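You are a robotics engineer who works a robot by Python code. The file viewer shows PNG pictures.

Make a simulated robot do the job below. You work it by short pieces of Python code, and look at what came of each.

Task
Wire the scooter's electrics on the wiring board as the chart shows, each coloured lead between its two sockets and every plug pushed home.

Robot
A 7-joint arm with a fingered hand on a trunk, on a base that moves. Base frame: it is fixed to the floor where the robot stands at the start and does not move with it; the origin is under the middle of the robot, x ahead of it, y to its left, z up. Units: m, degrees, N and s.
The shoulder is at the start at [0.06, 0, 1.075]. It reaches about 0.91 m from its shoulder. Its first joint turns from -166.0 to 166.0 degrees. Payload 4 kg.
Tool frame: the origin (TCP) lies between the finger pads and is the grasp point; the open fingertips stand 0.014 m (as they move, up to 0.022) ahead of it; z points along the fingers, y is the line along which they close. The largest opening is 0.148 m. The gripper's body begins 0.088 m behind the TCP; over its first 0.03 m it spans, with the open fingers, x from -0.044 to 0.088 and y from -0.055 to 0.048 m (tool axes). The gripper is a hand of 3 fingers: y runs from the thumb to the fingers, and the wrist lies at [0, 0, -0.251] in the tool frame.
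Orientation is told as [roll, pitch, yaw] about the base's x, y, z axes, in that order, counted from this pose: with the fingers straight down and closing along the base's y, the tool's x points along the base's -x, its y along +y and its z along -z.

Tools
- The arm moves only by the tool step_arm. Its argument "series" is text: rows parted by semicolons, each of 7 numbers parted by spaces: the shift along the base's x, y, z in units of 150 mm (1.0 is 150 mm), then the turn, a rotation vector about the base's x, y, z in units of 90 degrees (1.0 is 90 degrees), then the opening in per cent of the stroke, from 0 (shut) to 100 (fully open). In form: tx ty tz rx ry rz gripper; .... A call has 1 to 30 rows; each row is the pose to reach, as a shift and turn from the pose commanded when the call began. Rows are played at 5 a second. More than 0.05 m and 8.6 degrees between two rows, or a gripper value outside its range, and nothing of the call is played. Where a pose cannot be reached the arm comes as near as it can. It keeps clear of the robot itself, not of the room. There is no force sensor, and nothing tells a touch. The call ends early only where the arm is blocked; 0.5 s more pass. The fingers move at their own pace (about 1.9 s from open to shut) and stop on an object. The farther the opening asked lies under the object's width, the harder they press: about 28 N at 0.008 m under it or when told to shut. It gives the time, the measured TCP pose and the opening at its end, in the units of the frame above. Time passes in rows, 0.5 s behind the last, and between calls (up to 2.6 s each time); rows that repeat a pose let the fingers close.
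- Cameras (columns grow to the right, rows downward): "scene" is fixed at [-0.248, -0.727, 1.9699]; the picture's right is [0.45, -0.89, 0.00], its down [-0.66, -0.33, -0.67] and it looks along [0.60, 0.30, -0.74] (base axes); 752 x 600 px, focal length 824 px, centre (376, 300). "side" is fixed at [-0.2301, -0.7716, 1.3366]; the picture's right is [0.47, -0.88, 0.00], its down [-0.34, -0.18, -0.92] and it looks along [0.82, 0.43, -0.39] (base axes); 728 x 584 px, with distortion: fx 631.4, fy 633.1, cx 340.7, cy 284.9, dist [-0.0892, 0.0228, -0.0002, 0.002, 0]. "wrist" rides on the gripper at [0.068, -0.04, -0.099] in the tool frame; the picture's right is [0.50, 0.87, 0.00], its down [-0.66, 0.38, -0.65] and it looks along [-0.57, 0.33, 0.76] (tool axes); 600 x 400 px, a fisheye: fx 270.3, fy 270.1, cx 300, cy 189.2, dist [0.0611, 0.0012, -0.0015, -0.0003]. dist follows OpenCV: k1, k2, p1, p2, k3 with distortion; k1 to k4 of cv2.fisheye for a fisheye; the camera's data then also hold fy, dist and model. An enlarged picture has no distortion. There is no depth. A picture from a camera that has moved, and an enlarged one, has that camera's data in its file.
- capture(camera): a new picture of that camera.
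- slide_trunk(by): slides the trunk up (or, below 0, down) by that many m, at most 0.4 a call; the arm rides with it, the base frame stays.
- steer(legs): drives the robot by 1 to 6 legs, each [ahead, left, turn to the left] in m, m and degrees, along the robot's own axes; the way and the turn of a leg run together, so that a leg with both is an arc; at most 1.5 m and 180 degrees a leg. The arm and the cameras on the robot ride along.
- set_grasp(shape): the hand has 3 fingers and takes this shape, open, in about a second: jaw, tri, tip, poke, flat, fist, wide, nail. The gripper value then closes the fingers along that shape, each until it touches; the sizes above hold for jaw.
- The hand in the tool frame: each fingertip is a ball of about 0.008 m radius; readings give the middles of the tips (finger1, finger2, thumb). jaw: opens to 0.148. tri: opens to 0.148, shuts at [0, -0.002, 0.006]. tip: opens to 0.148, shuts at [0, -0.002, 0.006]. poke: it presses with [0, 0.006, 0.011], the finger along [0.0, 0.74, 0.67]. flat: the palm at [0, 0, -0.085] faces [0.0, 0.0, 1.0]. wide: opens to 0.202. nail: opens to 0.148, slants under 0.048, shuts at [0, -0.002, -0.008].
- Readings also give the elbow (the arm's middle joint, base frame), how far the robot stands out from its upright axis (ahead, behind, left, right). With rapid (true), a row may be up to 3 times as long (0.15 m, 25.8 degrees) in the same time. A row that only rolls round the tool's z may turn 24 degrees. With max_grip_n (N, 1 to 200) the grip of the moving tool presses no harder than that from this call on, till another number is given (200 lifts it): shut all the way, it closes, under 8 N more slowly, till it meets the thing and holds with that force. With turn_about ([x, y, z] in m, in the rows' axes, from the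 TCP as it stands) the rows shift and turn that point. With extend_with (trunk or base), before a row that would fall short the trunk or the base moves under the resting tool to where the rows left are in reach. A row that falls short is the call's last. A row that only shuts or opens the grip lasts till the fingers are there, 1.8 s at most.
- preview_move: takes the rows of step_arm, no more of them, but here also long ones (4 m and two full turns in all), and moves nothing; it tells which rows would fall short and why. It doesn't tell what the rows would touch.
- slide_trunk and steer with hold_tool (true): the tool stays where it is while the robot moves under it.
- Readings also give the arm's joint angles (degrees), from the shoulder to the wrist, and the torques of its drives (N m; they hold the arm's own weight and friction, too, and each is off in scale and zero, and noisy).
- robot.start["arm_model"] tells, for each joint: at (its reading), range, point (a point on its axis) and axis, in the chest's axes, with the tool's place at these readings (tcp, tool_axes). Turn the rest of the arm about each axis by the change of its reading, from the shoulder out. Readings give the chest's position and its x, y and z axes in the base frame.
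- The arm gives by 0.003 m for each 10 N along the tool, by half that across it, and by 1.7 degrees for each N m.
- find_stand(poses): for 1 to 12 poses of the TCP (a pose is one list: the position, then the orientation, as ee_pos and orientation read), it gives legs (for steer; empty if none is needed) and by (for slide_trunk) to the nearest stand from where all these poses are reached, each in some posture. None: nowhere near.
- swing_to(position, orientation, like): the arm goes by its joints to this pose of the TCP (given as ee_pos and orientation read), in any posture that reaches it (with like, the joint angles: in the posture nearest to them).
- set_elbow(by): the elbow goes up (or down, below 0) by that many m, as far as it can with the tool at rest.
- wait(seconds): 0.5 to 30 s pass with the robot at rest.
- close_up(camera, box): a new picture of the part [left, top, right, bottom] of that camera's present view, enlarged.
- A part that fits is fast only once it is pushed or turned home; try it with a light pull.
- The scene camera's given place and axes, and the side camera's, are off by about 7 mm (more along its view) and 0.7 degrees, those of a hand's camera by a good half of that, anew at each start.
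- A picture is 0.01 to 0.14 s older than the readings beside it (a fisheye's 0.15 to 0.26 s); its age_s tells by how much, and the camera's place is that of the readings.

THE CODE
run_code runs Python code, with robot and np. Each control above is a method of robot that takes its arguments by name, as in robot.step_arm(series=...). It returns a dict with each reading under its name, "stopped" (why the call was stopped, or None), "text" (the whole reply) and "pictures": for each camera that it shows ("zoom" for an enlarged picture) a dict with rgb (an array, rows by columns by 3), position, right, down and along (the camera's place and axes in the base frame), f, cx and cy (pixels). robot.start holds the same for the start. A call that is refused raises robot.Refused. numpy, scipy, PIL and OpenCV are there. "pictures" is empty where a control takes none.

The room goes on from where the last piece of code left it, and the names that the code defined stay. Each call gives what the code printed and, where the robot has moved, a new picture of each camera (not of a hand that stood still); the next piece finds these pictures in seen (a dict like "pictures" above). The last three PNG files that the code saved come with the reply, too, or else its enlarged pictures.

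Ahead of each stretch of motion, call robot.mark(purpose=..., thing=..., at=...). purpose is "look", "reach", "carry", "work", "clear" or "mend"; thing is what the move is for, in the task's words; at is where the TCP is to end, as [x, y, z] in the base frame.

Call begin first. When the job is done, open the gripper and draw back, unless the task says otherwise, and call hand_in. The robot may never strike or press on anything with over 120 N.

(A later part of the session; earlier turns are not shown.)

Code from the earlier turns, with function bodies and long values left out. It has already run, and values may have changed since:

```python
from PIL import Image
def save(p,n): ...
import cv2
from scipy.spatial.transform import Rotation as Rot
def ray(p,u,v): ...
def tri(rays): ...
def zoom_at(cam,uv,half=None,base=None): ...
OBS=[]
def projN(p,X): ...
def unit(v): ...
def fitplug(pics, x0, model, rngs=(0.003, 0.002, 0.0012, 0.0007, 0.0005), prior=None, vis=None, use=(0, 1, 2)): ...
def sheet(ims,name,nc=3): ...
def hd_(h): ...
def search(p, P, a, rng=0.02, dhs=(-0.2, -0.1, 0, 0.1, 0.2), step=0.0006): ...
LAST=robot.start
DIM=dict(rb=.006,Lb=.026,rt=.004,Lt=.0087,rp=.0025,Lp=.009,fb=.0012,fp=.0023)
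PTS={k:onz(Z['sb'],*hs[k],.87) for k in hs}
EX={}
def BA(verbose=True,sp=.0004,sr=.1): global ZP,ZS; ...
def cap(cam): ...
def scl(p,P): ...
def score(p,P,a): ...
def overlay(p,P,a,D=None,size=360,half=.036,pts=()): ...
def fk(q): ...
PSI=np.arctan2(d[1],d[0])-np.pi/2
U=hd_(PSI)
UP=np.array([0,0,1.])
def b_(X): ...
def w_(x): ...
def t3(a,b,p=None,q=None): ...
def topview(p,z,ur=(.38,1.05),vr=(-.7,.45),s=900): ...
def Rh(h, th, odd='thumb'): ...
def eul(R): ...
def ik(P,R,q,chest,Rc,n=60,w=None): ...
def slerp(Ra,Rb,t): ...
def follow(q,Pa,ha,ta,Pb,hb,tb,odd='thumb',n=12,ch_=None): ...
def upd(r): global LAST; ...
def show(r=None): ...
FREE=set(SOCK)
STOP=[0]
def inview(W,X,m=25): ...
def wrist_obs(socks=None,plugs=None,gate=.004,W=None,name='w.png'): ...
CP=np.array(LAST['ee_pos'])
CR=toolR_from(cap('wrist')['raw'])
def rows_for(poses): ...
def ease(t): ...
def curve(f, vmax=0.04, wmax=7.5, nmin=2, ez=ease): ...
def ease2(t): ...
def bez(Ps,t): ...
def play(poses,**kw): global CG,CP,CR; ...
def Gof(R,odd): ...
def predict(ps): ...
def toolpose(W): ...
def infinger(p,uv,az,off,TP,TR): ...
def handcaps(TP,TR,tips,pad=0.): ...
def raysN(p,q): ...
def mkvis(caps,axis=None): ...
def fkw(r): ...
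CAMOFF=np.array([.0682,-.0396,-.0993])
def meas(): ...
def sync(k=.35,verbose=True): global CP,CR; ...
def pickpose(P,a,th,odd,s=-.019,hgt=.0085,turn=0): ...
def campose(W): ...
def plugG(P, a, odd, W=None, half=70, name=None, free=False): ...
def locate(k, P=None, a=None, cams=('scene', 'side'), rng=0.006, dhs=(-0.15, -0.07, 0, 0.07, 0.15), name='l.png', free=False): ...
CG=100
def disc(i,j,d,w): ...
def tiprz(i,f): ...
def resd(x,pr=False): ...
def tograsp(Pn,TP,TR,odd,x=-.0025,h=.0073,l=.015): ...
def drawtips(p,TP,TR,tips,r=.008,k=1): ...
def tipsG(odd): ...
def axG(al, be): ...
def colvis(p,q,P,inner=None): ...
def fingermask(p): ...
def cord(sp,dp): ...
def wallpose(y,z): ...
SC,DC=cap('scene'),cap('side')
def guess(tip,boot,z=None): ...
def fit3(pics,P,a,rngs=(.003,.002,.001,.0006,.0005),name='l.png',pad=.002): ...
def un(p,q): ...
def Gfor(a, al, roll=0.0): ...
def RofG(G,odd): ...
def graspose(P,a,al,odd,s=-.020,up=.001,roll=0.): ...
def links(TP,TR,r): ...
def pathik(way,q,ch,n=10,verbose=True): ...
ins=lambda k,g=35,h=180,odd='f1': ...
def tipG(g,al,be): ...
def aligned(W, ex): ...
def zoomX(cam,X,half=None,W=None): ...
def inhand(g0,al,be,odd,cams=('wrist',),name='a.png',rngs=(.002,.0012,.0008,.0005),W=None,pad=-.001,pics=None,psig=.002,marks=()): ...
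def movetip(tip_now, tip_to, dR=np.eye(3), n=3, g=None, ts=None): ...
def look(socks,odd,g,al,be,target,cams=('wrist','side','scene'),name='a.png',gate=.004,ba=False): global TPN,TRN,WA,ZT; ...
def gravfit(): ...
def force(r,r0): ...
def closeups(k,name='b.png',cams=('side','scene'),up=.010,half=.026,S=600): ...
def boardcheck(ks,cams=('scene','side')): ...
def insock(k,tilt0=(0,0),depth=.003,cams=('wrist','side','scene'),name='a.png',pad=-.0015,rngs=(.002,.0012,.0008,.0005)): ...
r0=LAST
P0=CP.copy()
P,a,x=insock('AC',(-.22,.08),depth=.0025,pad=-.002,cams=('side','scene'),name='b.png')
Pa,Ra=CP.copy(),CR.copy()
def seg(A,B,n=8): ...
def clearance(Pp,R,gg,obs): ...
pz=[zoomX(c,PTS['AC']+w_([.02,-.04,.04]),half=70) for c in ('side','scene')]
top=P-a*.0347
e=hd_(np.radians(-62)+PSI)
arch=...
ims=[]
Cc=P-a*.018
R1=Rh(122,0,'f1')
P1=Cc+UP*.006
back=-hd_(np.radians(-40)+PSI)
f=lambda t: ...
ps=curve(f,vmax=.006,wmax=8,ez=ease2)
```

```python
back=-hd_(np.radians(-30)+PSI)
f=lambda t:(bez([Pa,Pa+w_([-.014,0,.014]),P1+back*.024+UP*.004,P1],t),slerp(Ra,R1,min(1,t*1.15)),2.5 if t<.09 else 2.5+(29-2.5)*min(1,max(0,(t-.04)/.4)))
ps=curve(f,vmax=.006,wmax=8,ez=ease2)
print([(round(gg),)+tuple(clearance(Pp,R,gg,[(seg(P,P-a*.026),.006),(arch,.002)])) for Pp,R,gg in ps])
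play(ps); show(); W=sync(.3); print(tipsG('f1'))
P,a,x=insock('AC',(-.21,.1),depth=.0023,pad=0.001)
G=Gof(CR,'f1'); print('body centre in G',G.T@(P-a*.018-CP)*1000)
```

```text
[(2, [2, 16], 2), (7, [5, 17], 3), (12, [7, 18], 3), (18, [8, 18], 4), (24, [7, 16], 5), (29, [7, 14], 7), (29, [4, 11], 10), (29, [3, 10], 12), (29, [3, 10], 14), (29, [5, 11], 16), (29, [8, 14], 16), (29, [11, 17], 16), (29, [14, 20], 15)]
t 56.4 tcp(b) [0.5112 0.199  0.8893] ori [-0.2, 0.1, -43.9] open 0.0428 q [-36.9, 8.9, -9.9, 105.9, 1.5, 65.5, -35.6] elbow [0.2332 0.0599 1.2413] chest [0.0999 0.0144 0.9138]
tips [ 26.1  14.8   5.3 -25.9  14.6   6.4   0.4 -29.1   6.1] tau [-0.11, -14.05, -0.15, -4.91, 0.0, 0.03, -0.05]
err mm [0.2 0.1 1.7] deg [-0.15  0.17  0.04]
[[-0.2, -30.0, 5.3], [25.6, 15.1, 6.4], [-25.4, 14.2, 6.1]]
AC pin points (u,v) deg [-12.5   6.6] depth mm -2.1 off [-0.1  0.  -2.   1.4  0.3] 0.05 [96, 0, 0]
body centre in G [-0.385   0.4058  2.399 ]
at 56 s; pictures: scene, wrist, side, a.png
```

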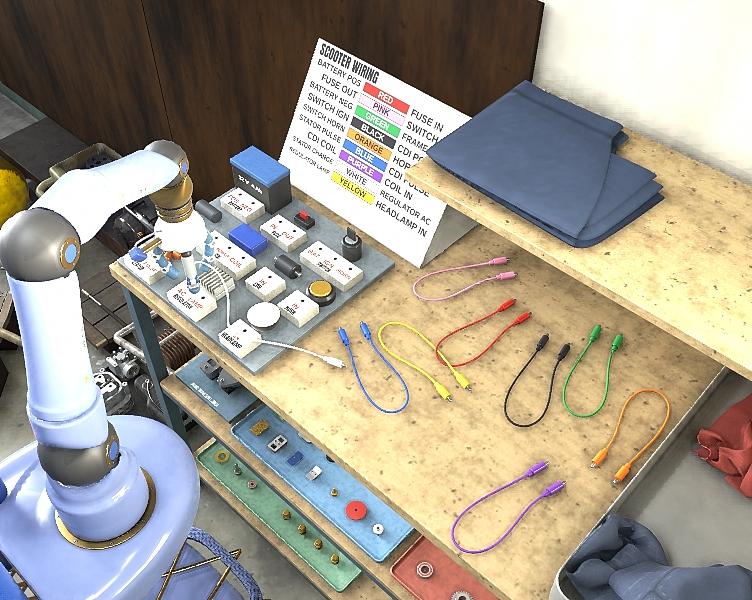

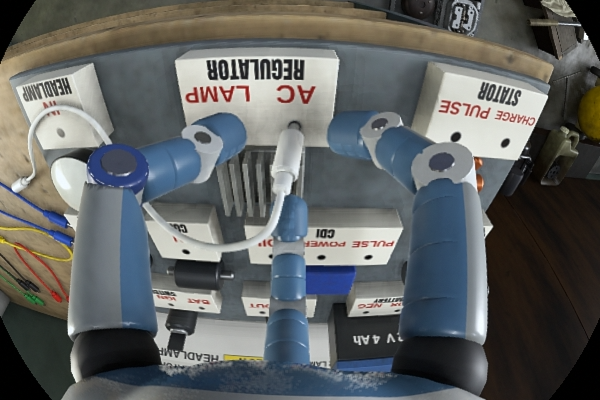

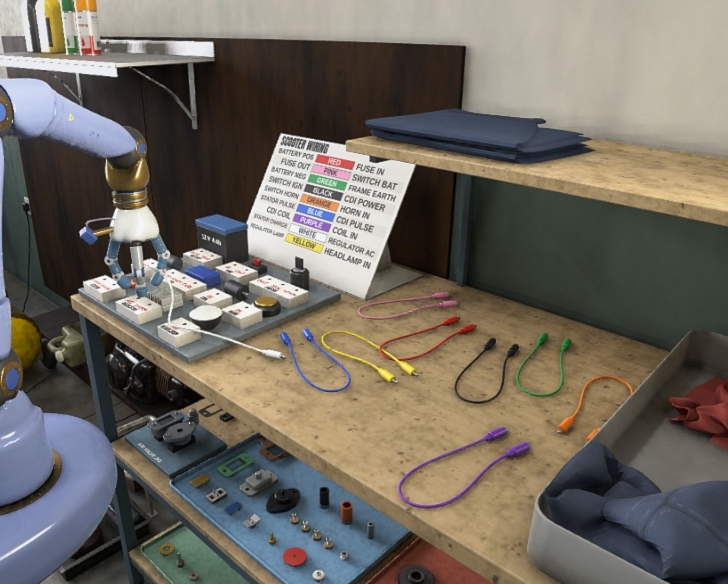

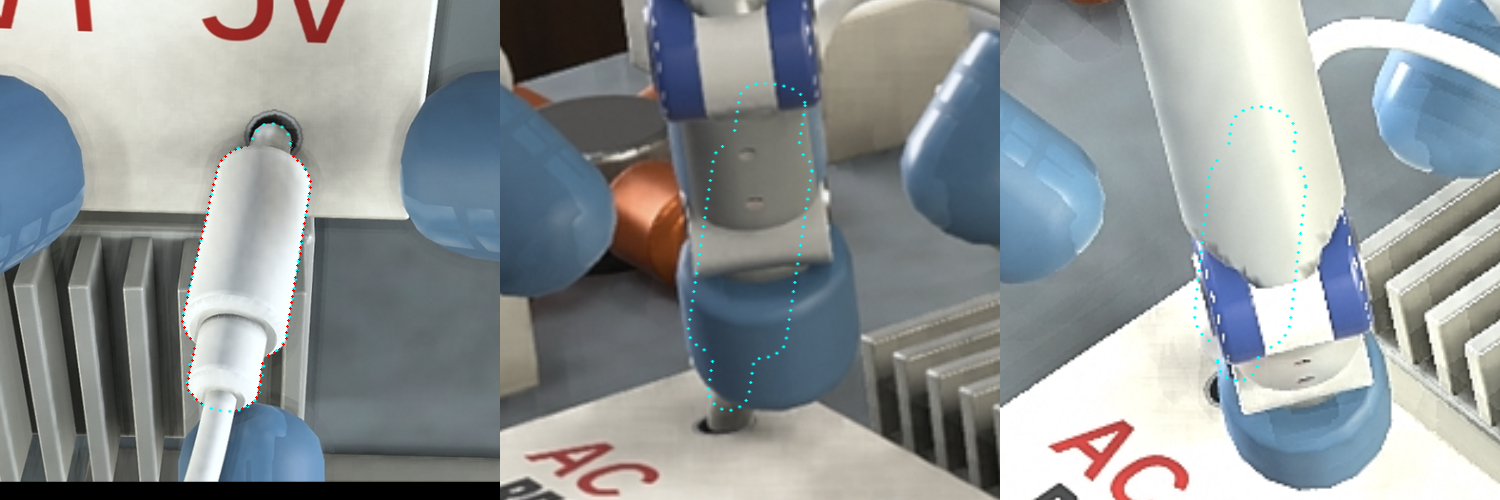

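```python
FREE.discard('AC')
wrist_obs(socks=['LAMP','CHARGE','SPULSE','HEADIN','CPOWER','CPULSE','BNEG','FOUT'],plugs=[],gate=.006,W=W); BA(sp=.0008); ZT=ZP-.006
for o in OBS:
    if o['cam']=='wrist' and o['stop']>=6: print(o['stop'],o['id'],np.round(o['res'],1),round(o['sig'],1),end=' | ')
WA=aligned(W,EX[STOP[0]]); TPN,TRN=campose(WA); print('\nhand-cmd',b_(TPN-CP)*1000)
p=zoomX('wrist',PTS['AC']+UP*.018,half=70,W=WA)
mdl=lambda x,i:(PTS['AC']+w_([x[2],x[3],0])+unit(w_([x[0],x[1],-1]))*(x[4]-.009),unit(w_([x[0],x[1],-1])),DIM)
x,m,n,E=fitplug([p],[-.21,.11,.001,-.0003,.0022],mdl,prior=lambda x:np.repeat((x[2:]-[.001,-.0003,.0022])/.001*.1,9)); print(x,m,n)
P,a,_=mdl(x,0); Image.fromarray(overlay(p,P,a,size=600,pts=[PTS['AC']])).save('a.png')
G=Gof(TRN,'f1'); print('body in G',G.T@(P-a*.018-TPN)*1000)
```

```text
LAMP -; CHARGE 1.9 ok; SPULSE 1.5 ok; HEADIN 0.9 ok; CPOWER 1.1 ok; CPULSE 1.2 ok; BNEG 1.5 ok; FOUT 1.2 ok; 
scene [15.7869  6.7577 -8.8261] [-0.0382  0.0268  0.0832] sd [1.4373 1.3558 1.8014] rms 0.27560749729429523
side [-7.4945 -3.918   3.8692] [-0.3983 -0.0492 -0.3278] sd [1.0317 1.0922 1.1287] rms 0.32570586925504824
wrist [-1.7711  7.0842  2.8897] [-0.397   0.0168 -0.0938] sd [0.4447 0.5195 0.9651] rms 0.387607659841975
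ZS 0.8575007061085487 ZP 0.8252469682522683 sd AC [0.7965 0.4133 0.8693]
0 [-0.2168  0.4365 -0.1437] [ 0.0328  0.0538 -0.007 ]
1 [-0.816   0.1391  0.8856] [ 0.0683 -0.0578  0.0686]
2 [ 0.0823 -0.3622  0.4146] [-0.0186 -0.011   0.18  ]
3 [ 0.0227 -0.1128 -0.9518] [-0.0065 -0.0154 -0.0338]
4 [-0.0962  0.1058 -0.3943] [0.0529 0.0216 0.0036]
5 [ 0.659  -0.1708 -0.1948] [ 0.0052 -0.0021 -0.0016]
6 [-1.1553  1.9973  1.2985] [-0.0922 -0.0854  0.0061]
7 [-0.6125  0.4968 -0.7111] [ 0.3321 -0.0703 -0.1083]
8 [-0.7099 -0.3614  0.0315] [-0.0632  0.0547  0.0856]
9 [ 1.7673 -1.2595  0.0106] [-0.0381 -0.0111 -0.0555]
10 [ 0.5817 -1.1373  0.9044] [-0.0306 -0.0388 -0.0292]
11 [ 0.2814  0.1559 -1.0228] [ 0.0137 -0.0073 -0.0107]
6 LAMP [0.3 0. ] 1.2 | 6 AC [0.3 0.1] 1.1 | 6 COILIN [-0.   0.2] 0.6 | 6 SIGN [-0.4 -0.1] 0.6 | 6 FOUT [0.  0.1] 0.6 | 6 BPOS [ 0.1 -0.1] 0.6 | 7 LAMP [ 0.3 -0. ] 1.2 | 7 SIGN [ 0.9 -0.7] 0.6 | 7 BPOS [-0.7  0.5] 0.6 | 8 LAMP [-0.2 -0.2] 1.2 | 8 SIGN [-0.1 -0. ] 0.6 | 8 BPOS [0.3 0.1] 0.6 | 9 LAMP [-0.2 -0.1] 1.2 | 9 SIGN [0.1 0.3] 0.6 | 9 BPOS [-0.2 -0.3] 0.6 | 10 LAMP [-0.3 -0. ] 1.2 | 11 CHARGE [-0.1 -0.1] 0.6 | 11 SPULSE [0.1 0.1] 0.8 | 11 HEADIN [ 0.1 -0.1] 0.6 | 11 CPOWER [0.  0.1] 0.7 | 11 CPULSE [0. 0.] 0.7 | 11 BNEG [-0.1 -0. ] 0.6 | 11 FOUT [ 0.1 -0. ] 0.6 | 
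hand-cmd [-0.6053  0.4583  0.5991]
[-0.2289  0.1166 -0.0018  0.0001 -0.0009] 0.06148329374532786 133
body in G [-1.6557 -0.8113  4.6023]
at 56 s; pictures: a.png
```

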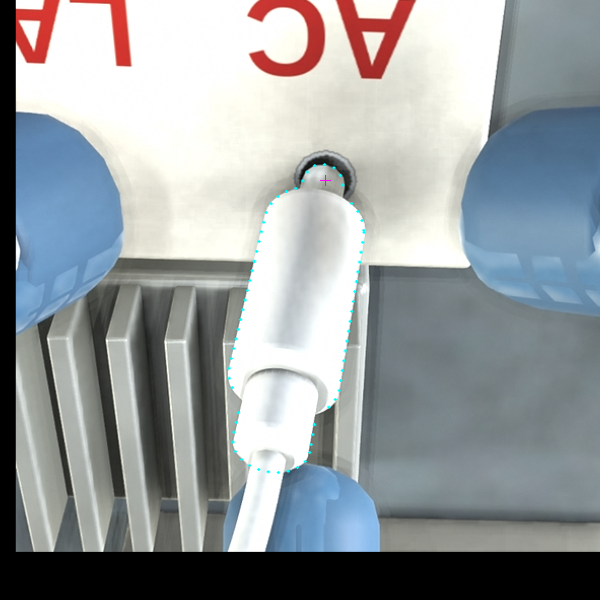

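```python
P0=CP-UP*.001
play([(P0,CR,0),(P0,CR,0)],max_grip_n=15); show(); print(tipsG('f1')); r0=LAST
d=PTS['AC']-TPN; d[2]=0; print(b_(d)*1000)
play([(P0+d*.5,CR,0),(P0+d-UP*.001,CR,0)]); show(); print(tipsG('f1'),force(LAST,r0),b_(np.array(LAST['ee_pos'])-CP)*1000)
W=cap('wrist'); save(zoom_at('wrist',(290,165),half=70),'a.png'); closeups('AC')
```

```text
t 57.3 tcp(b) [0.5101 0.1985 0.8874] ori [-0.2, 0.0, -43.9] open 0.0216 q [-36.9, 8.8, -9.9, 106.3, 1.5, 65.1, -35.6] elbow [0.2332 0.0599 1.2413] chest [0.1    0.0144 0.9138]
tips [ 18.1  10.7   5.5 -15.5   9.3   5.6   0.3 -17.9   5.6] tau [0.0, -13.9, -0.29, -5.12, 0.05, 0.15, -0.06]
[[0.2, -21.0, 5.5], [15.8, 8.8, 5.6], [-15.7, 8.7, 5.6]]
[-6.28    2.8799  0.    ]
t 58.5 tcp(b) [0.5058 0.2002 0.8874] ori [-0.1, -0.3, -43.9] open 0.007 q [-37.3, 8.2, -9.6, 107.0, 1.2, 64.9, -34.8] elbow [0.2306 0.0637 1.2437] chest [0.1    0.0142 0.9138]
tips [ 11.1   7.3   4.6  -8.9   5.3   5.4   0.3 -10.6   6.3] tau [-1.39, -11.74, 1.03, -4.17, 0.48, 0.27, -0.02]
[[0.8, -13.3, 4.6], [9.0, 5.1, 5.4], [-9.3, 5.0, 6.3]] [ 1.4 -2.1  3.6] [ 1.9754 -1.6555  0.8355]
at 58 s; pictures: scene, wrist, side, a.png, b.png
```

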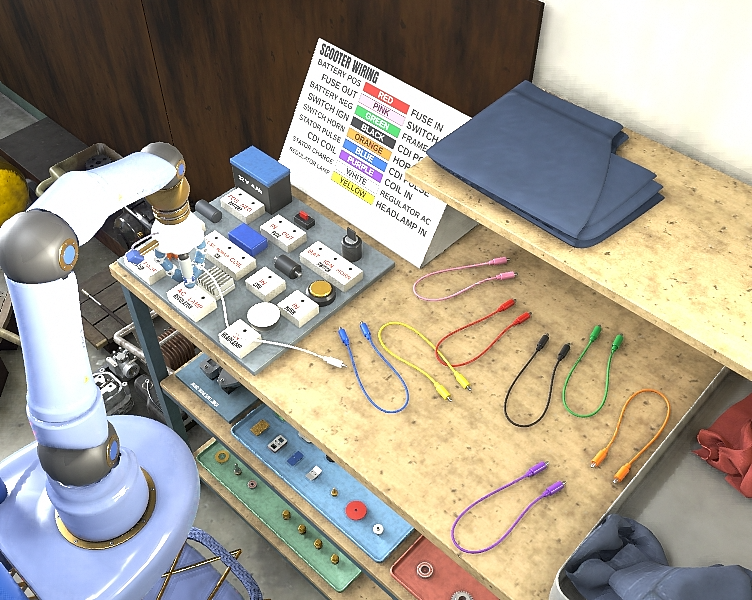

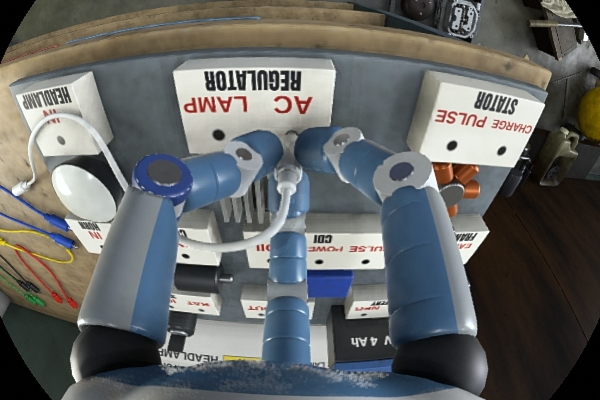

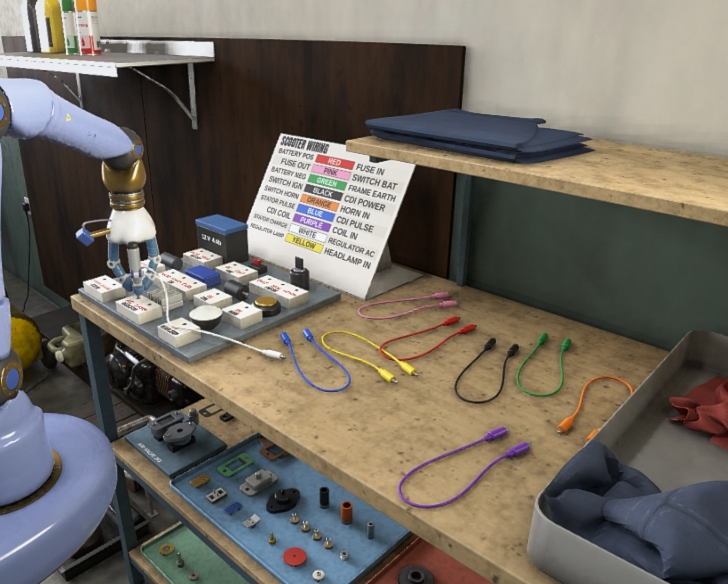

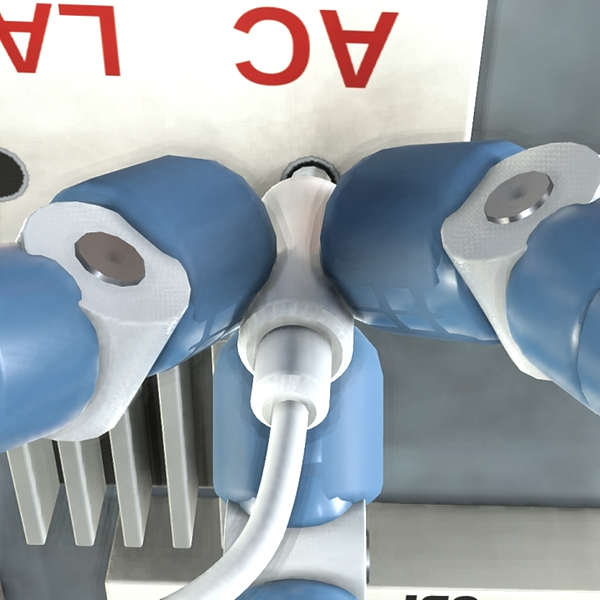

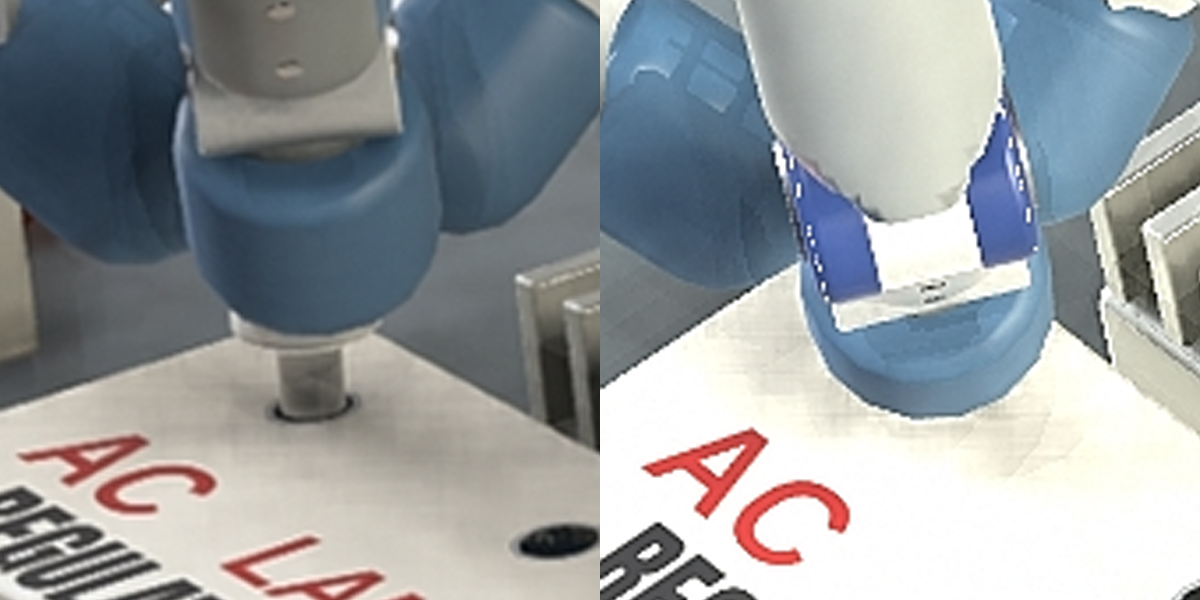

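```python
P0=CP+w_([-.0005,.0005,0])
play([(P0-UP*.002,CR,0),(P0-UP*.004,CR,0)]); show(); print(tipsG('f1'),force(LAST,r0),b_(np.array(LAST['ee_pos'])-CP)*1000)
closeups('AC',cams=('side',),name='a.png')
play([(P0-UP*.006,CR,0),(P0-UP*.008,CR,0)]); show(); print(tipsG('f1'),force(LAST,r0),b_(np.array(LAST['ee_pos'])-CP)*1000)
closeups('AC',cams=('side',),name='b.png'); save(zoom_at('wrist',(290,165),half=70),'c.png')
```

```text
t 59.2 tcp(b) [0.5036 0.2023 0.8852] ori [-0.1, -0.4, -43.9] open 0.007 q [-37.4, 8.3, -9.5, 107.3, 1.2, 64.4, -34.6] elbow [0.2302 0.0636 1.2448] chest [0.1    0.0141 0.9139]
tips [11.2  6.1  4.  -8.8  4.5  6.1 -0.6 -9.7  6.1] tau [-1.24, -10.74, 1.41, -3.64, 0.74, 0.3, -0.01]
[[-0.3, -12.7, 4.0], [8.3, 5.4, 6.1], [-8.1, 5.4, 6.1]] [ 1.9 -2.8  5.5] [ 0.3185 -0.0679  2.6355]
t 59.8 tcp(b) [0.5045 0.2012 0.8833] ori [-0.1, -0.4, -43.9] open 0.0072 q [-37.3, 8.4, -9.5, 107.6, 1.2, 64.0, -34.6] elbow [0.2317 0.0607 1.2406] chest [0.0998 0.0141 0.9139]
tips [10.4  5.6  5.  -8.8  4.5  6.1 -0.6 -9.7  6.1] tau [-1.16, -7.59, 1.53, -2.44, 0.83, 0.23, -0.05]
[[-0.4, -11.8, 5.0], [8.3, 5.4, 6.1], [-8.1, 5.4, 6.1]] [ 1.6 -3.2 11.1] [ 1.2527 -1.1529  4.7355]
at 60 s; pictures: scene, wrist, side, a.png, b.png, c.png
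```

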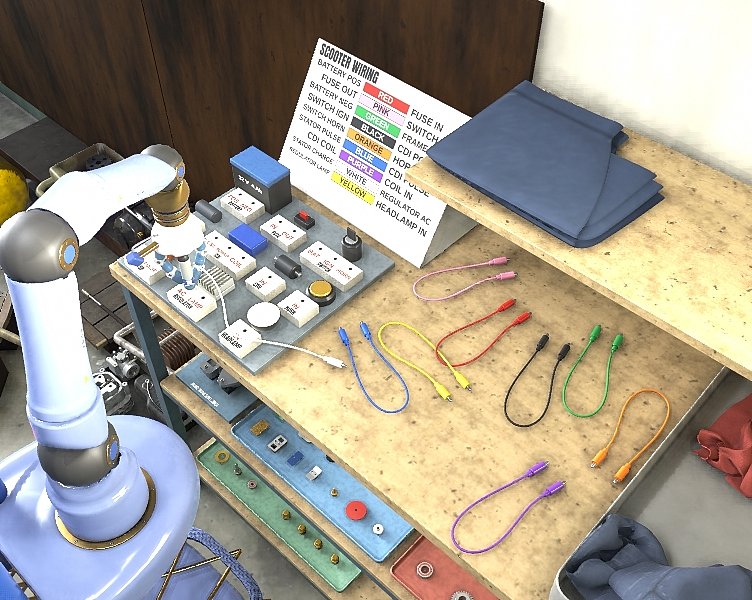

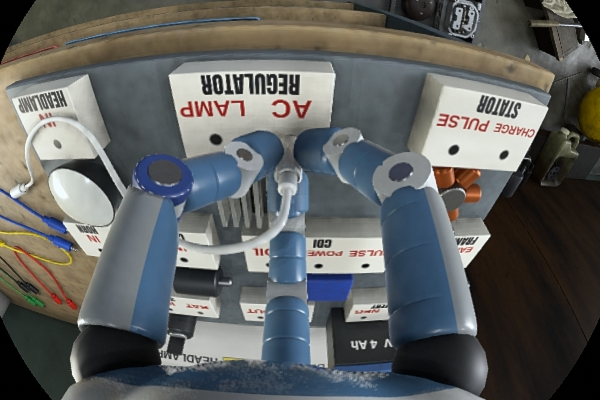

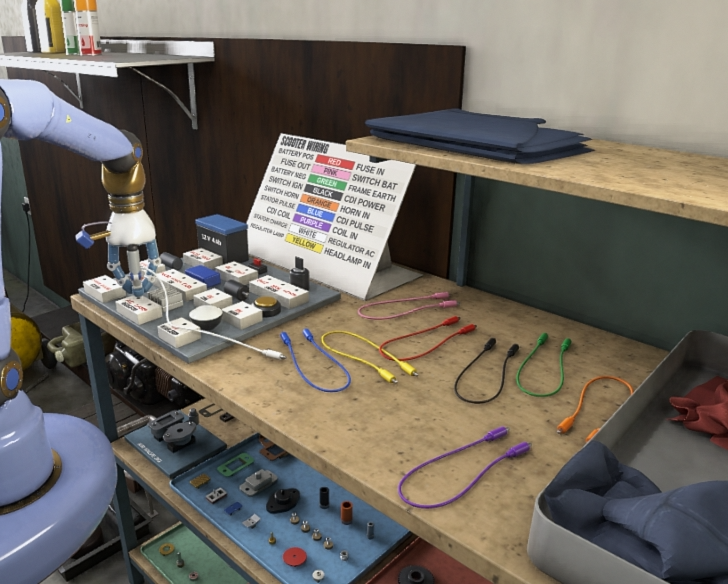

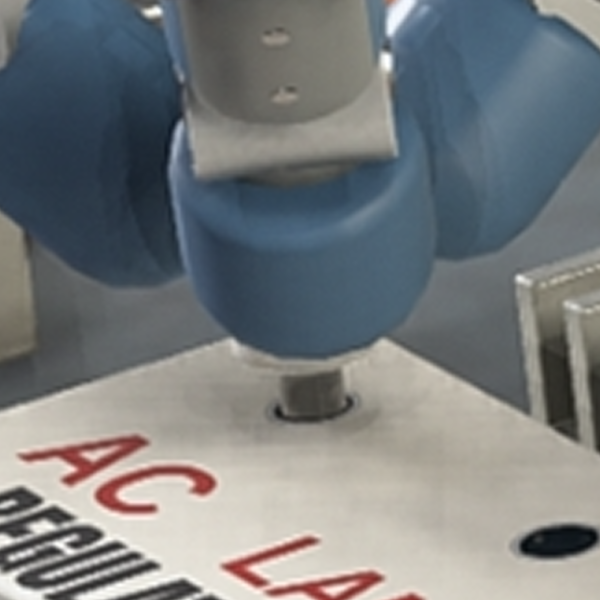

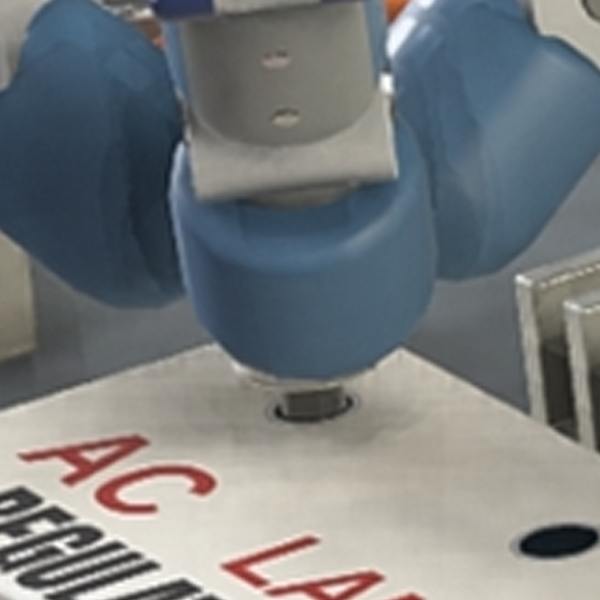

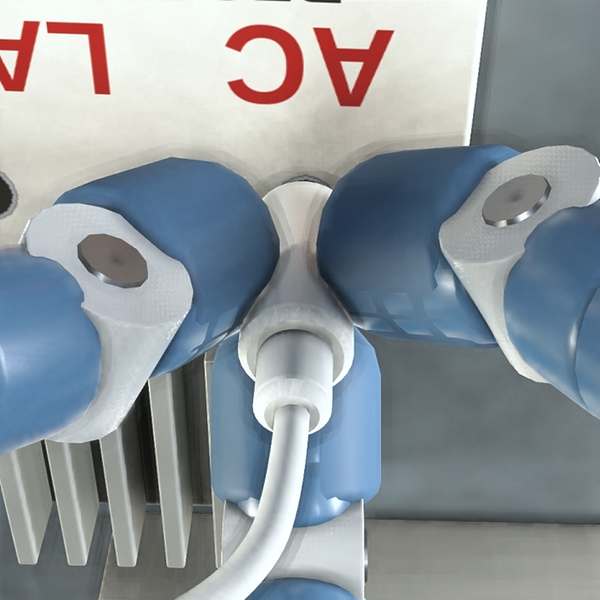

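```python
P0=CP.copy()
play([(P0-UP*.002,CR,0),(P0-UP*.004,CR,0)],max_grip_n=28); show(); print(tipsG('f1'),force(LAST,r0),b_(np.array(LAST['ee_pos'])-CP)*1000)
closeups('AC',cams=('side',),name='a.png'); save(zoom_at('wrist',(290,165),half=70),'c.png')
```

```text
t 60.4 tcp(b) [0.5033 0.2004 0.8795] ori [-0.1, -0.4, -43.9] open 0.0079 q [-37.3, 8.7, -9.4, 108.1, 1.2, 63.2, -34.6] elbow [0.2344 0.063  1.2431] chest [0.0996 0.0139 0.9139]
tips [10.4  5.6  5.  -8.7  4.4  4.9 -0.7 -9.8  5.6] tau [-1.08, -6.11, 1.85, -2.02, 0.9, 0.13, -0.06]
[[-0.4, -11.8, 5.0], [8.2, 5.3, 4.9], [-8.1, 5.5, 5.6]] [ 1.3 -3.8 13.7] [ 0.0166 -1.9223  4.9355]
at 60 s; pictures: scene, wrist, side, a.png, c.png
```

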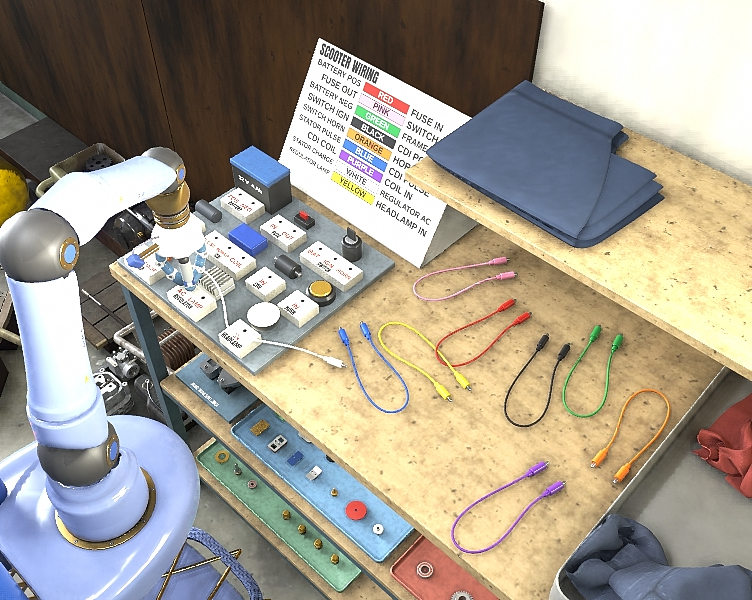

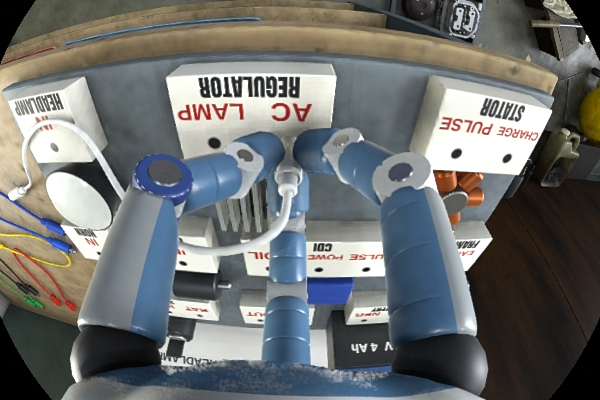

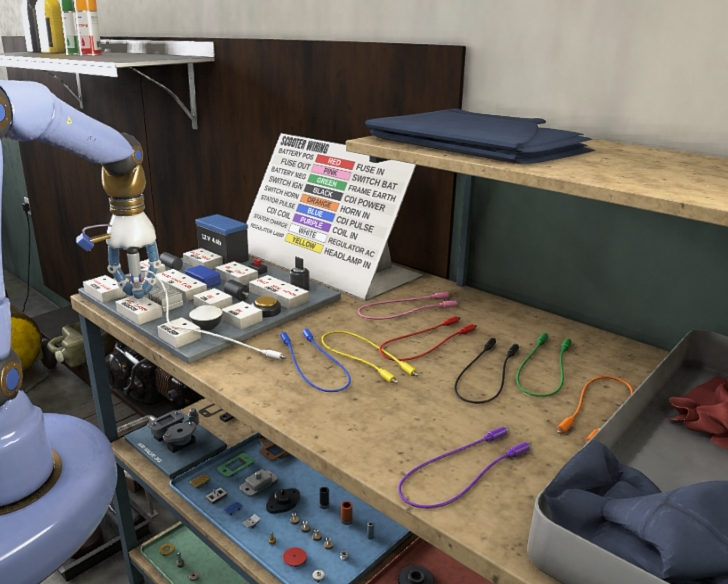

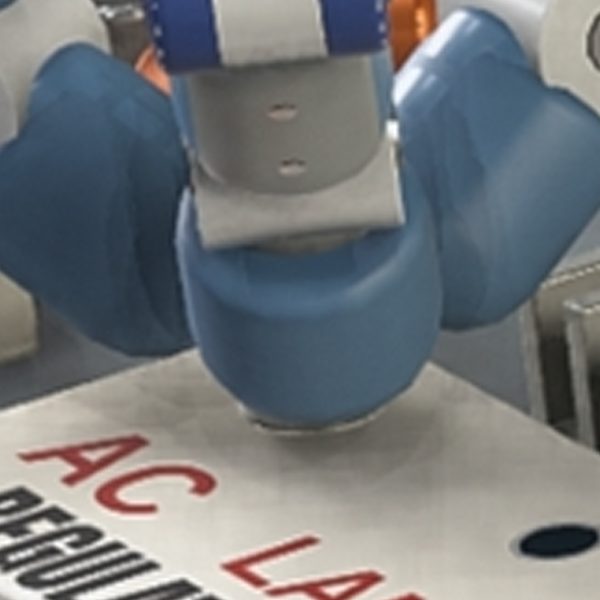

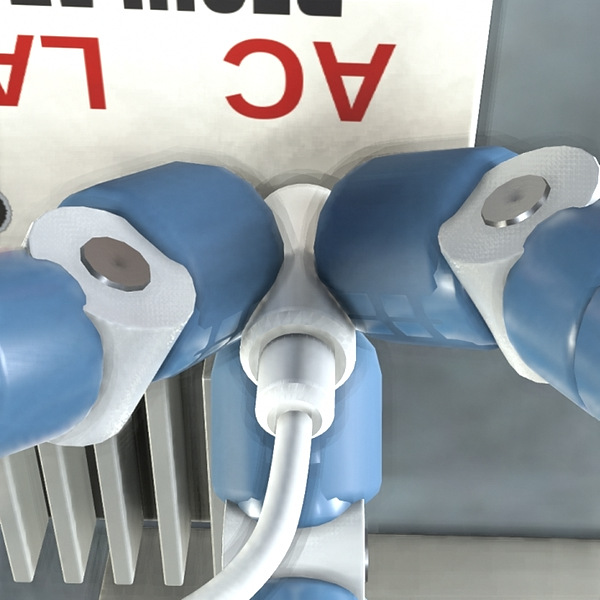

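```python
P0=CP.copy()
play([(P0-UP*.002,CR,0)]); show(); print(force(LAST,r0),b_(np.array(LAST['ee_pos'])-CP)*1000)
closeups('AC',cams=('side',),name='a.png')
play([(P0+UP*.003,CR,0),(P0+UP*.0055,CR,0)]); show(); print(force(LAST,r0),b_(np.array(LAST['ee_pos'])-CP)*1000)
closeups('AC',cams=('side',),name='b.png')
```

```text
t 60.8 tcp(b) [0.5033 0.2004 0.8793] ori [0.0, -0.4, -43.9] open 0.0079 q [-37.3, 8.7, -9.4, 108.2, 1.2, 63.0, -34.6] elbow [0.2344 0.063  1.2431] chest [0.099  0.0146 0.914 ]
tips [10.4  5.6  5.  -8.7  4.4  4.9 -0.7 -9.8  5.6] tau [-1.16, -4.58, 1.61, -1.36, 0.85, 0.0, -0.06]
[ 0.6 -3.8 16.9] [ 0.0166 -1.9223  6.7355]
t 61.4 tcp(b) [0.5053 0.2009 0.8797] ori [-0.2, -0.2, -43.9] open 0.0077 q [-37.3, 8.6, -9.4, 108.0, 1.2, 63.6, -34.6] elbow [0.2341 0.0604 1.2417] chest [0.1003 0.0141 0.9149]
tips [10.4  5.6  5.  -8.7  4.4  4.9 -0.7 -9.8  5.6] tau [-1.17, -15.3, 1.56, -5.21, 0.76, 0.51, -0.02]
[ 3.  -2.4 -2.5] [ 2.0632 -1.4412 -0.3645]
at 61 s; pictures: scene, wrist, side, a.png, b.png
```

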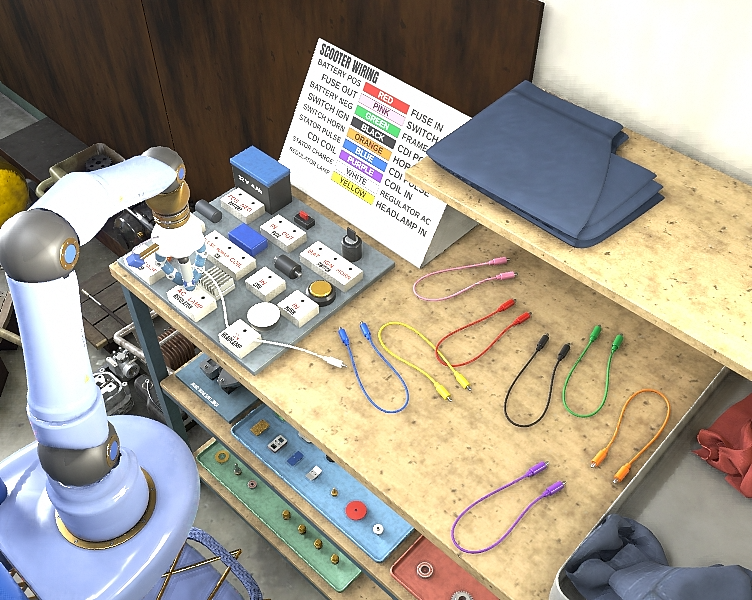

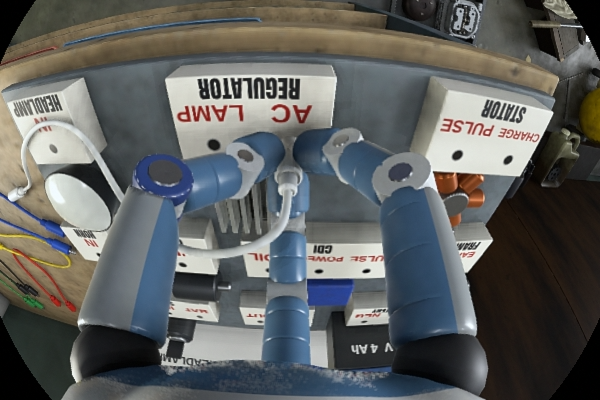

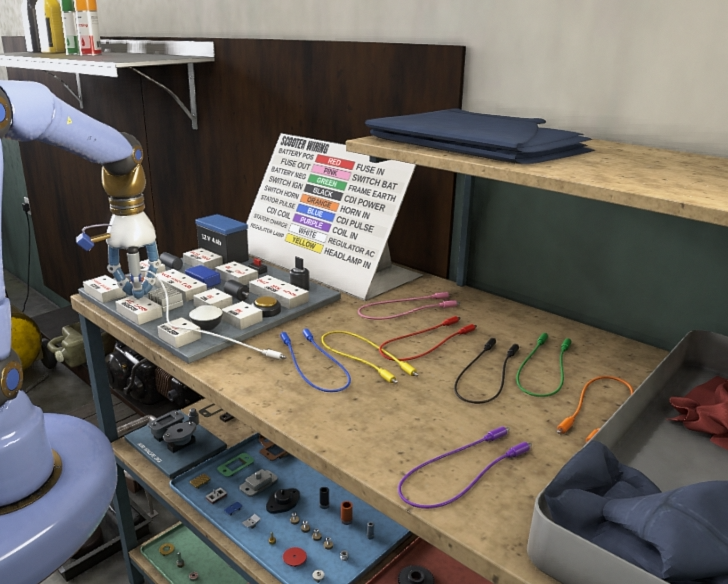

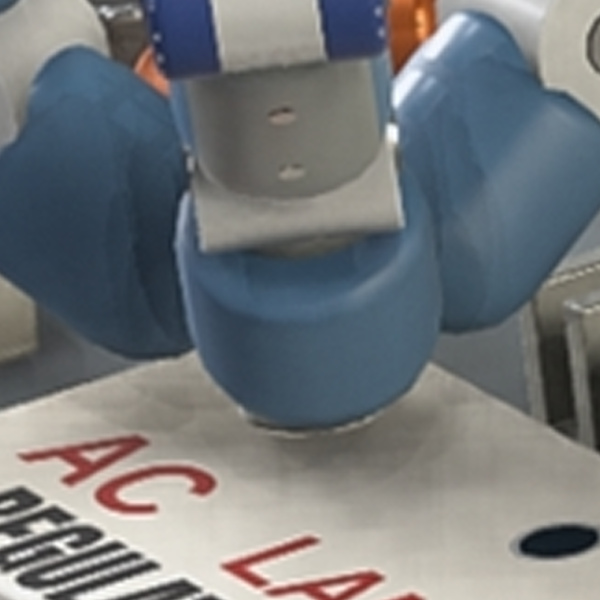

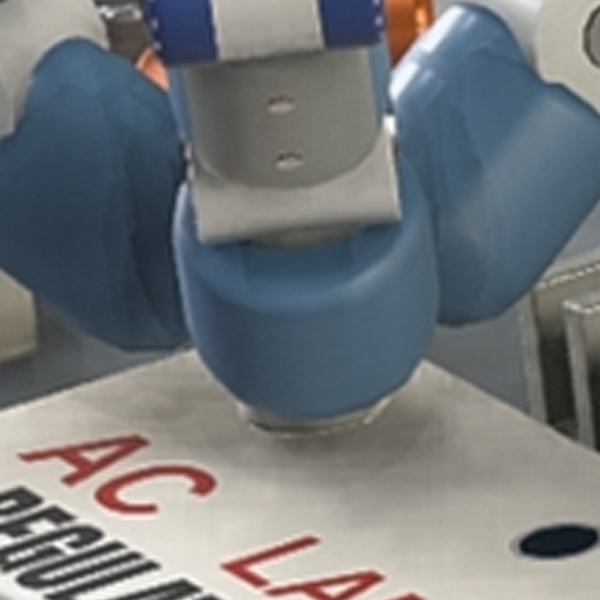

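```python
DONE=['AC']
def findplug(tipS,bootS,tipD=None,bootD=None,z=None,name='l.png',rng=.006):
    global SC,DC
    SC,DC=cap('scene'),cap('side')
    if tipD is None: P,a=guess(tipS,bootS,z)
    else:
        A=tri([ray(SC,*tipS),ray(DC,*tipD)])[0];B=tri([ray(SC,*bootS),ray(DC,*bootD)])[0]; a=unit(A-B); P=(A+B)/2+a*.013
    pics=[zoomX(c,P-a*.013) for c in ('scene','side')]
    # search each picture, then triangulate the body's middle
    rs=[]
    for p in pics:
        P1,a1=search(p,P,a,rng,dhs=(-.16,-.08,0,.08,.16)); rs.append((ray(p,*projN(p,P1-a1*.013)[0]),a1))
    C,e=tri([r for r,_ in rs]); a=rs[0][1]; print('ray gap',round(e[0]*2000,1))
    P,a=fit3(pics,C+a*.013,a,name=name); return P,a,pics
w2=findplug((347,368),(325,359))
```

```text
ray gap 0.6
front(b) [ 0.5824 -0.1122  0.8255] height 6.3 hd -71.8 pitch -0.4 0.14 234
at 61 s; pictures: l.png
```

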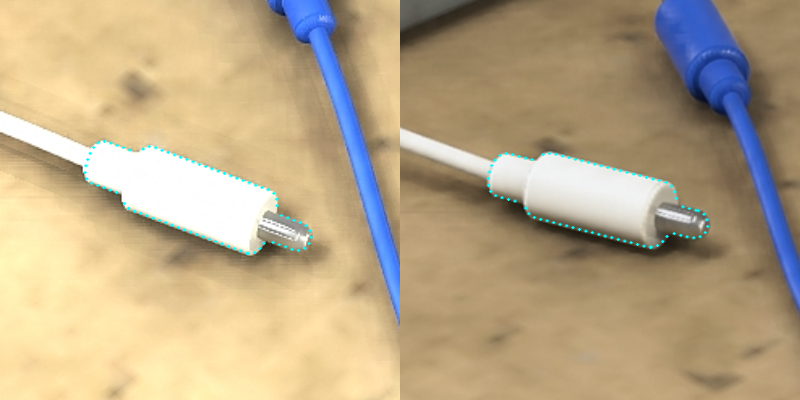

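```python
def split(R):
    z=R[:,2]; ax=np.cross(-UP,z); s=np.linalg.norm(ax); tv=ax/s*np.arctan2(s,-z[2]) if s>1e-9 else np.zeros(3)
    R0=Rot.from_rotvec(-tv).as_matrix()@R; t=-R0[:,1]; return tv,np.degrees(np.arctan2(t[1],t[0])-PSI)
def join(tv,h): return Rot.from_rotvec(tv).as_matrix()@Rh(h,0)
def azim(P,R):
    w=b_(P-R[:,2]*.251)-b_(LAST['chest position'])-[.06,0,0]; return np.degrees(np.arctan2(w[1],w[0]))
def unwrap(P,R):
    # thumb heading on the branch that keeps joint 7 inside its range
    tv,h=split(R); c=azim(P,R)-180; return tv,c+(h-c+180)%360-180
def turner(Pa,Ra,Pb,Rb,ha=None,hb=None):
    ta,h0=unwrap(Pa,Ra); tb,h1=unwrap(Pb,Rb); h0=h0 if ha is None else ha; h1=h1 if hb is None else hb
    return lambda t,s=None:join(ta+(tb-ta)*t,h0+(h1-h0)*(t if s is None else s))
def sm(t,a,b): return float(np.clip((t-a)/(b-a),0,1))
def lowest(ps,r=None):
    out=[]
    for P,R,g in ps:
        L=links(P,R,.008+g*.00074); out.append(round((min(L[...,2].min()-.01,(P+R@CAMOFF)[2]-.02)-ZT)*1000))
    return out
def pickpose2(P,a,th,odd,s=-.0313,hgt=.0085,y=.0063):
    h=np.degrees(np.arctan2(a[1],a[0])-PSI); R=Rh(h,th,odd); M=P+a*s+UP*(hgt-.006)
    return M-Gof(R,odd)@np.array([0,y,.0055]),R
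P,a,fx=w2; a=unit(a*[1,1,0]); P=np.r_[P[:2],ZP]; ODD='thumb'
TP1,R1=pickpose2(P,a,45,ODD); Ph=TP1+UP*.028
robot.mark(purpose='clear',thing='white plug in REGULATOR AC',at=[float(v) for v in CP+UP*.06])
play([(CP-UP*.001,CR,24),(CP-UP*.001,CR,24)]); 
robot.mark(purpose='reach',thing='second white plug',at=[float(v) for v in TP1])
Pa,Ra=CP.copy(),CR.copy(); T=turner(Pa,Ra,Ph,R1)
f=lambda t:(bez([Pa,Pa+UP*.11,Pa+UP*.12,Ph+UP*.13,Ph+UP*.06,Ph],t),T(sm(t,.15,.92)),24+(13-24)*(t>.5))
ps=curve(f,vmax=.045,wmax=8.3,ez=ease2)
print(len(ps),unwrap(Pa,Ra)[1],unwrap(Ph,R1)[1],lowest(ps)); print(robot.preview_move(series=rows_for(ps[:30]))['text']); predict(ps)
```

```text
16 -117.9878313941276 -71.82814975286036 [63, 83, 103, 119, 130, 137, 138, 134, 128, 116, 100, 83, 66, 50, 36, 24]
every row is in reach
fingertips at the last pose, as now bent (base frame): [[0.508, -0.234, 0.852], [0.547, -0.232, 0.852], [0.529, -0.259, 0.876]]
3 [-37.   5. -10.  99.  -2.  77. -37.] 0.0 [0.2169 0.0495 1.2473]
7 [-33.   2. -13. 101. -20.  78. -59.] 0.0 [0.2066 0.0343 1.2501]
11 [-28.   5. -18. 114. -41.  62. -71.] 0.0 [0.2239 0.0348 1.2473]
15 [-29.  12. -19. 122. -54.  54. -62.] 0.0 [0.2591 0.0545 1.2366]
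at 62 s; pictures: scene, wrist, side
```

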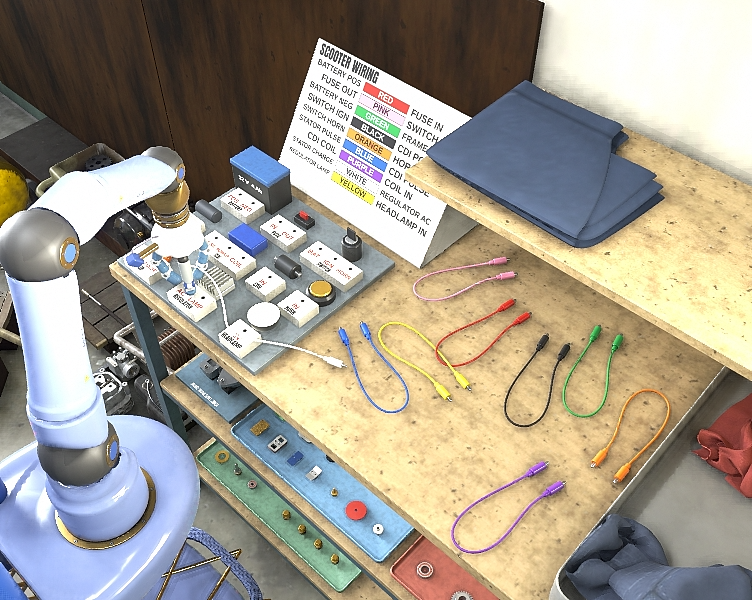

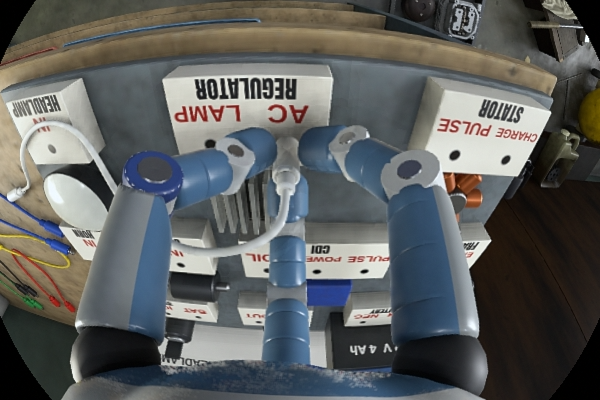

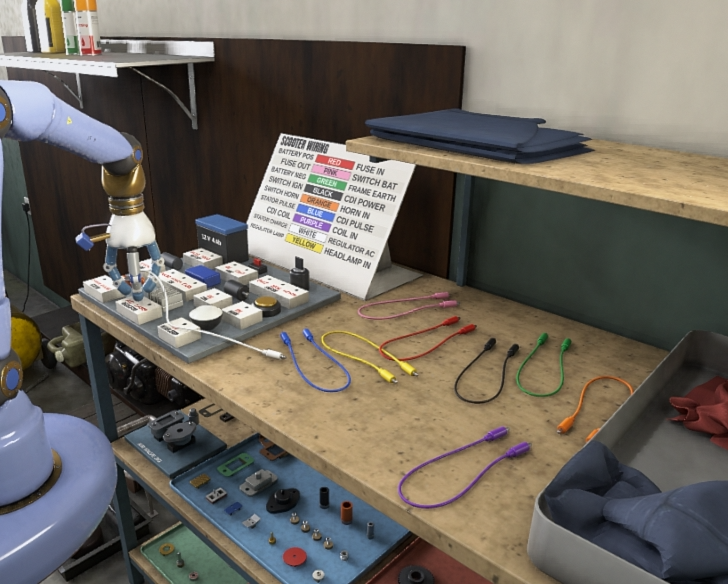

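```python
show()
if LAST['opening']<.018: play([(CP,CR,24)]); show()
play(ps); show(); W=sync(.3)
def lying_wrist(P,a,odd,W,name='a.png',pad=.0005):
    # bearing from the wrist view, height kept; returns plug front and the hand pose in the same frame
    TP,TR=campose(W); p=zoomX('wrist',P-a*.016,half=70,W=W); vis=mkvis(handcaps(TP,TR,LAST['fingertips'],pad),a)
    pit=np.arcsin(a[2]); A=lambda h:hd_(h)*np.cos(pit)+UP*np.sin(pit); z=P[2]+(TP-CP)[2]
    x,m,n,E=fitplug([p],np.r_[P[:2]+(TP-CP)[:2],np.arctan2(a[1],a[0])],lambda x,i:(np.r_[x[:2],z],A(x[2]),DIM),rngs=(.003,.002,.001,.0005),vis=vis)
    Pn=np.r_[x[:2],z]-(TP-CP); print('wrist sees it off by',np.round(b_(Pn-P)*1000,1),'turn',round(np.degrees(x[2]-np.arctan2(a[1],a[0])),1),round(m,2),n)
    if name: Image.fromarray(overlay(p,np.r_[x[:2],z],A(x[2]),size=500,half=.04)).save(name)
    return Pn,A(x[2])
Pn,an=lying_wrist(P,a,ODD,W)
closeups('AC',name='b.png',S=400,up=.015,half=.035)
```

```text
t 62.3 tcp(b) [0.5041 0.2033 0.8786] ori [-0.3, -0.1, -43.7] open 0.0149 q [-37.3, 8.8, -9.3, 107.9, 1.4, 63.6, -34.6] elbow [0.2335 0.0645 1.2395] chest [0.0999 0.0142 0.9152]
tips [ 12.8   8.2   5.3 -12.5   7.    4.9   0.  -13.8   4.5] tau [-0.14, -13.16, -0.1, -4.8, 0.13, 0.0, -0.08]
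t 62.8 tcp(b) [0.5042 0.2033 0.8786] ori [-0.2, -0.1, -43.9] open 0.0348 q [-37.2, 8.8, -9.3, 107.9, 1.4, 63.5, -34.7] elbow [0.2335 0.0645 1.2395] chest [0.1    0.0142 0.9152]
tips [ 22.8  12.8   6.2 -23.4  13.1   5.9   0.  -26.2   6. ] tau [0.07, -13.94, -0.38, -5.0, 0.04, 0.08, -0.05]
t 66.4 tcp(b) [ 0.5739 -0.0833  0.8629] ori [-44.9, 0.1, 2.4] open 0.0194 q [-32.5, 12.9, -23.7, 121.5, -52.6, 52.5, -63.2] elbow [0.2584 0.0594 1.2348] chest [0.0997 0.0144 0.9149]
tips [ 14.6   7.8   5.  -15.6   9.1   6.3  -0.1 -18.2   5.5] tau [0.29, -13.77, -1.05, -4.28, -0.38, 0.36, -0.1]
err mm [ 0.7 -1.2 -0.9] deg [0.09 0.11 0.15]
wrist sees it off by [-2.  1.  0.] turn 0.4 0.07 36
at 66 s; pictures: scene, wrist, side, a.png, b.png
```

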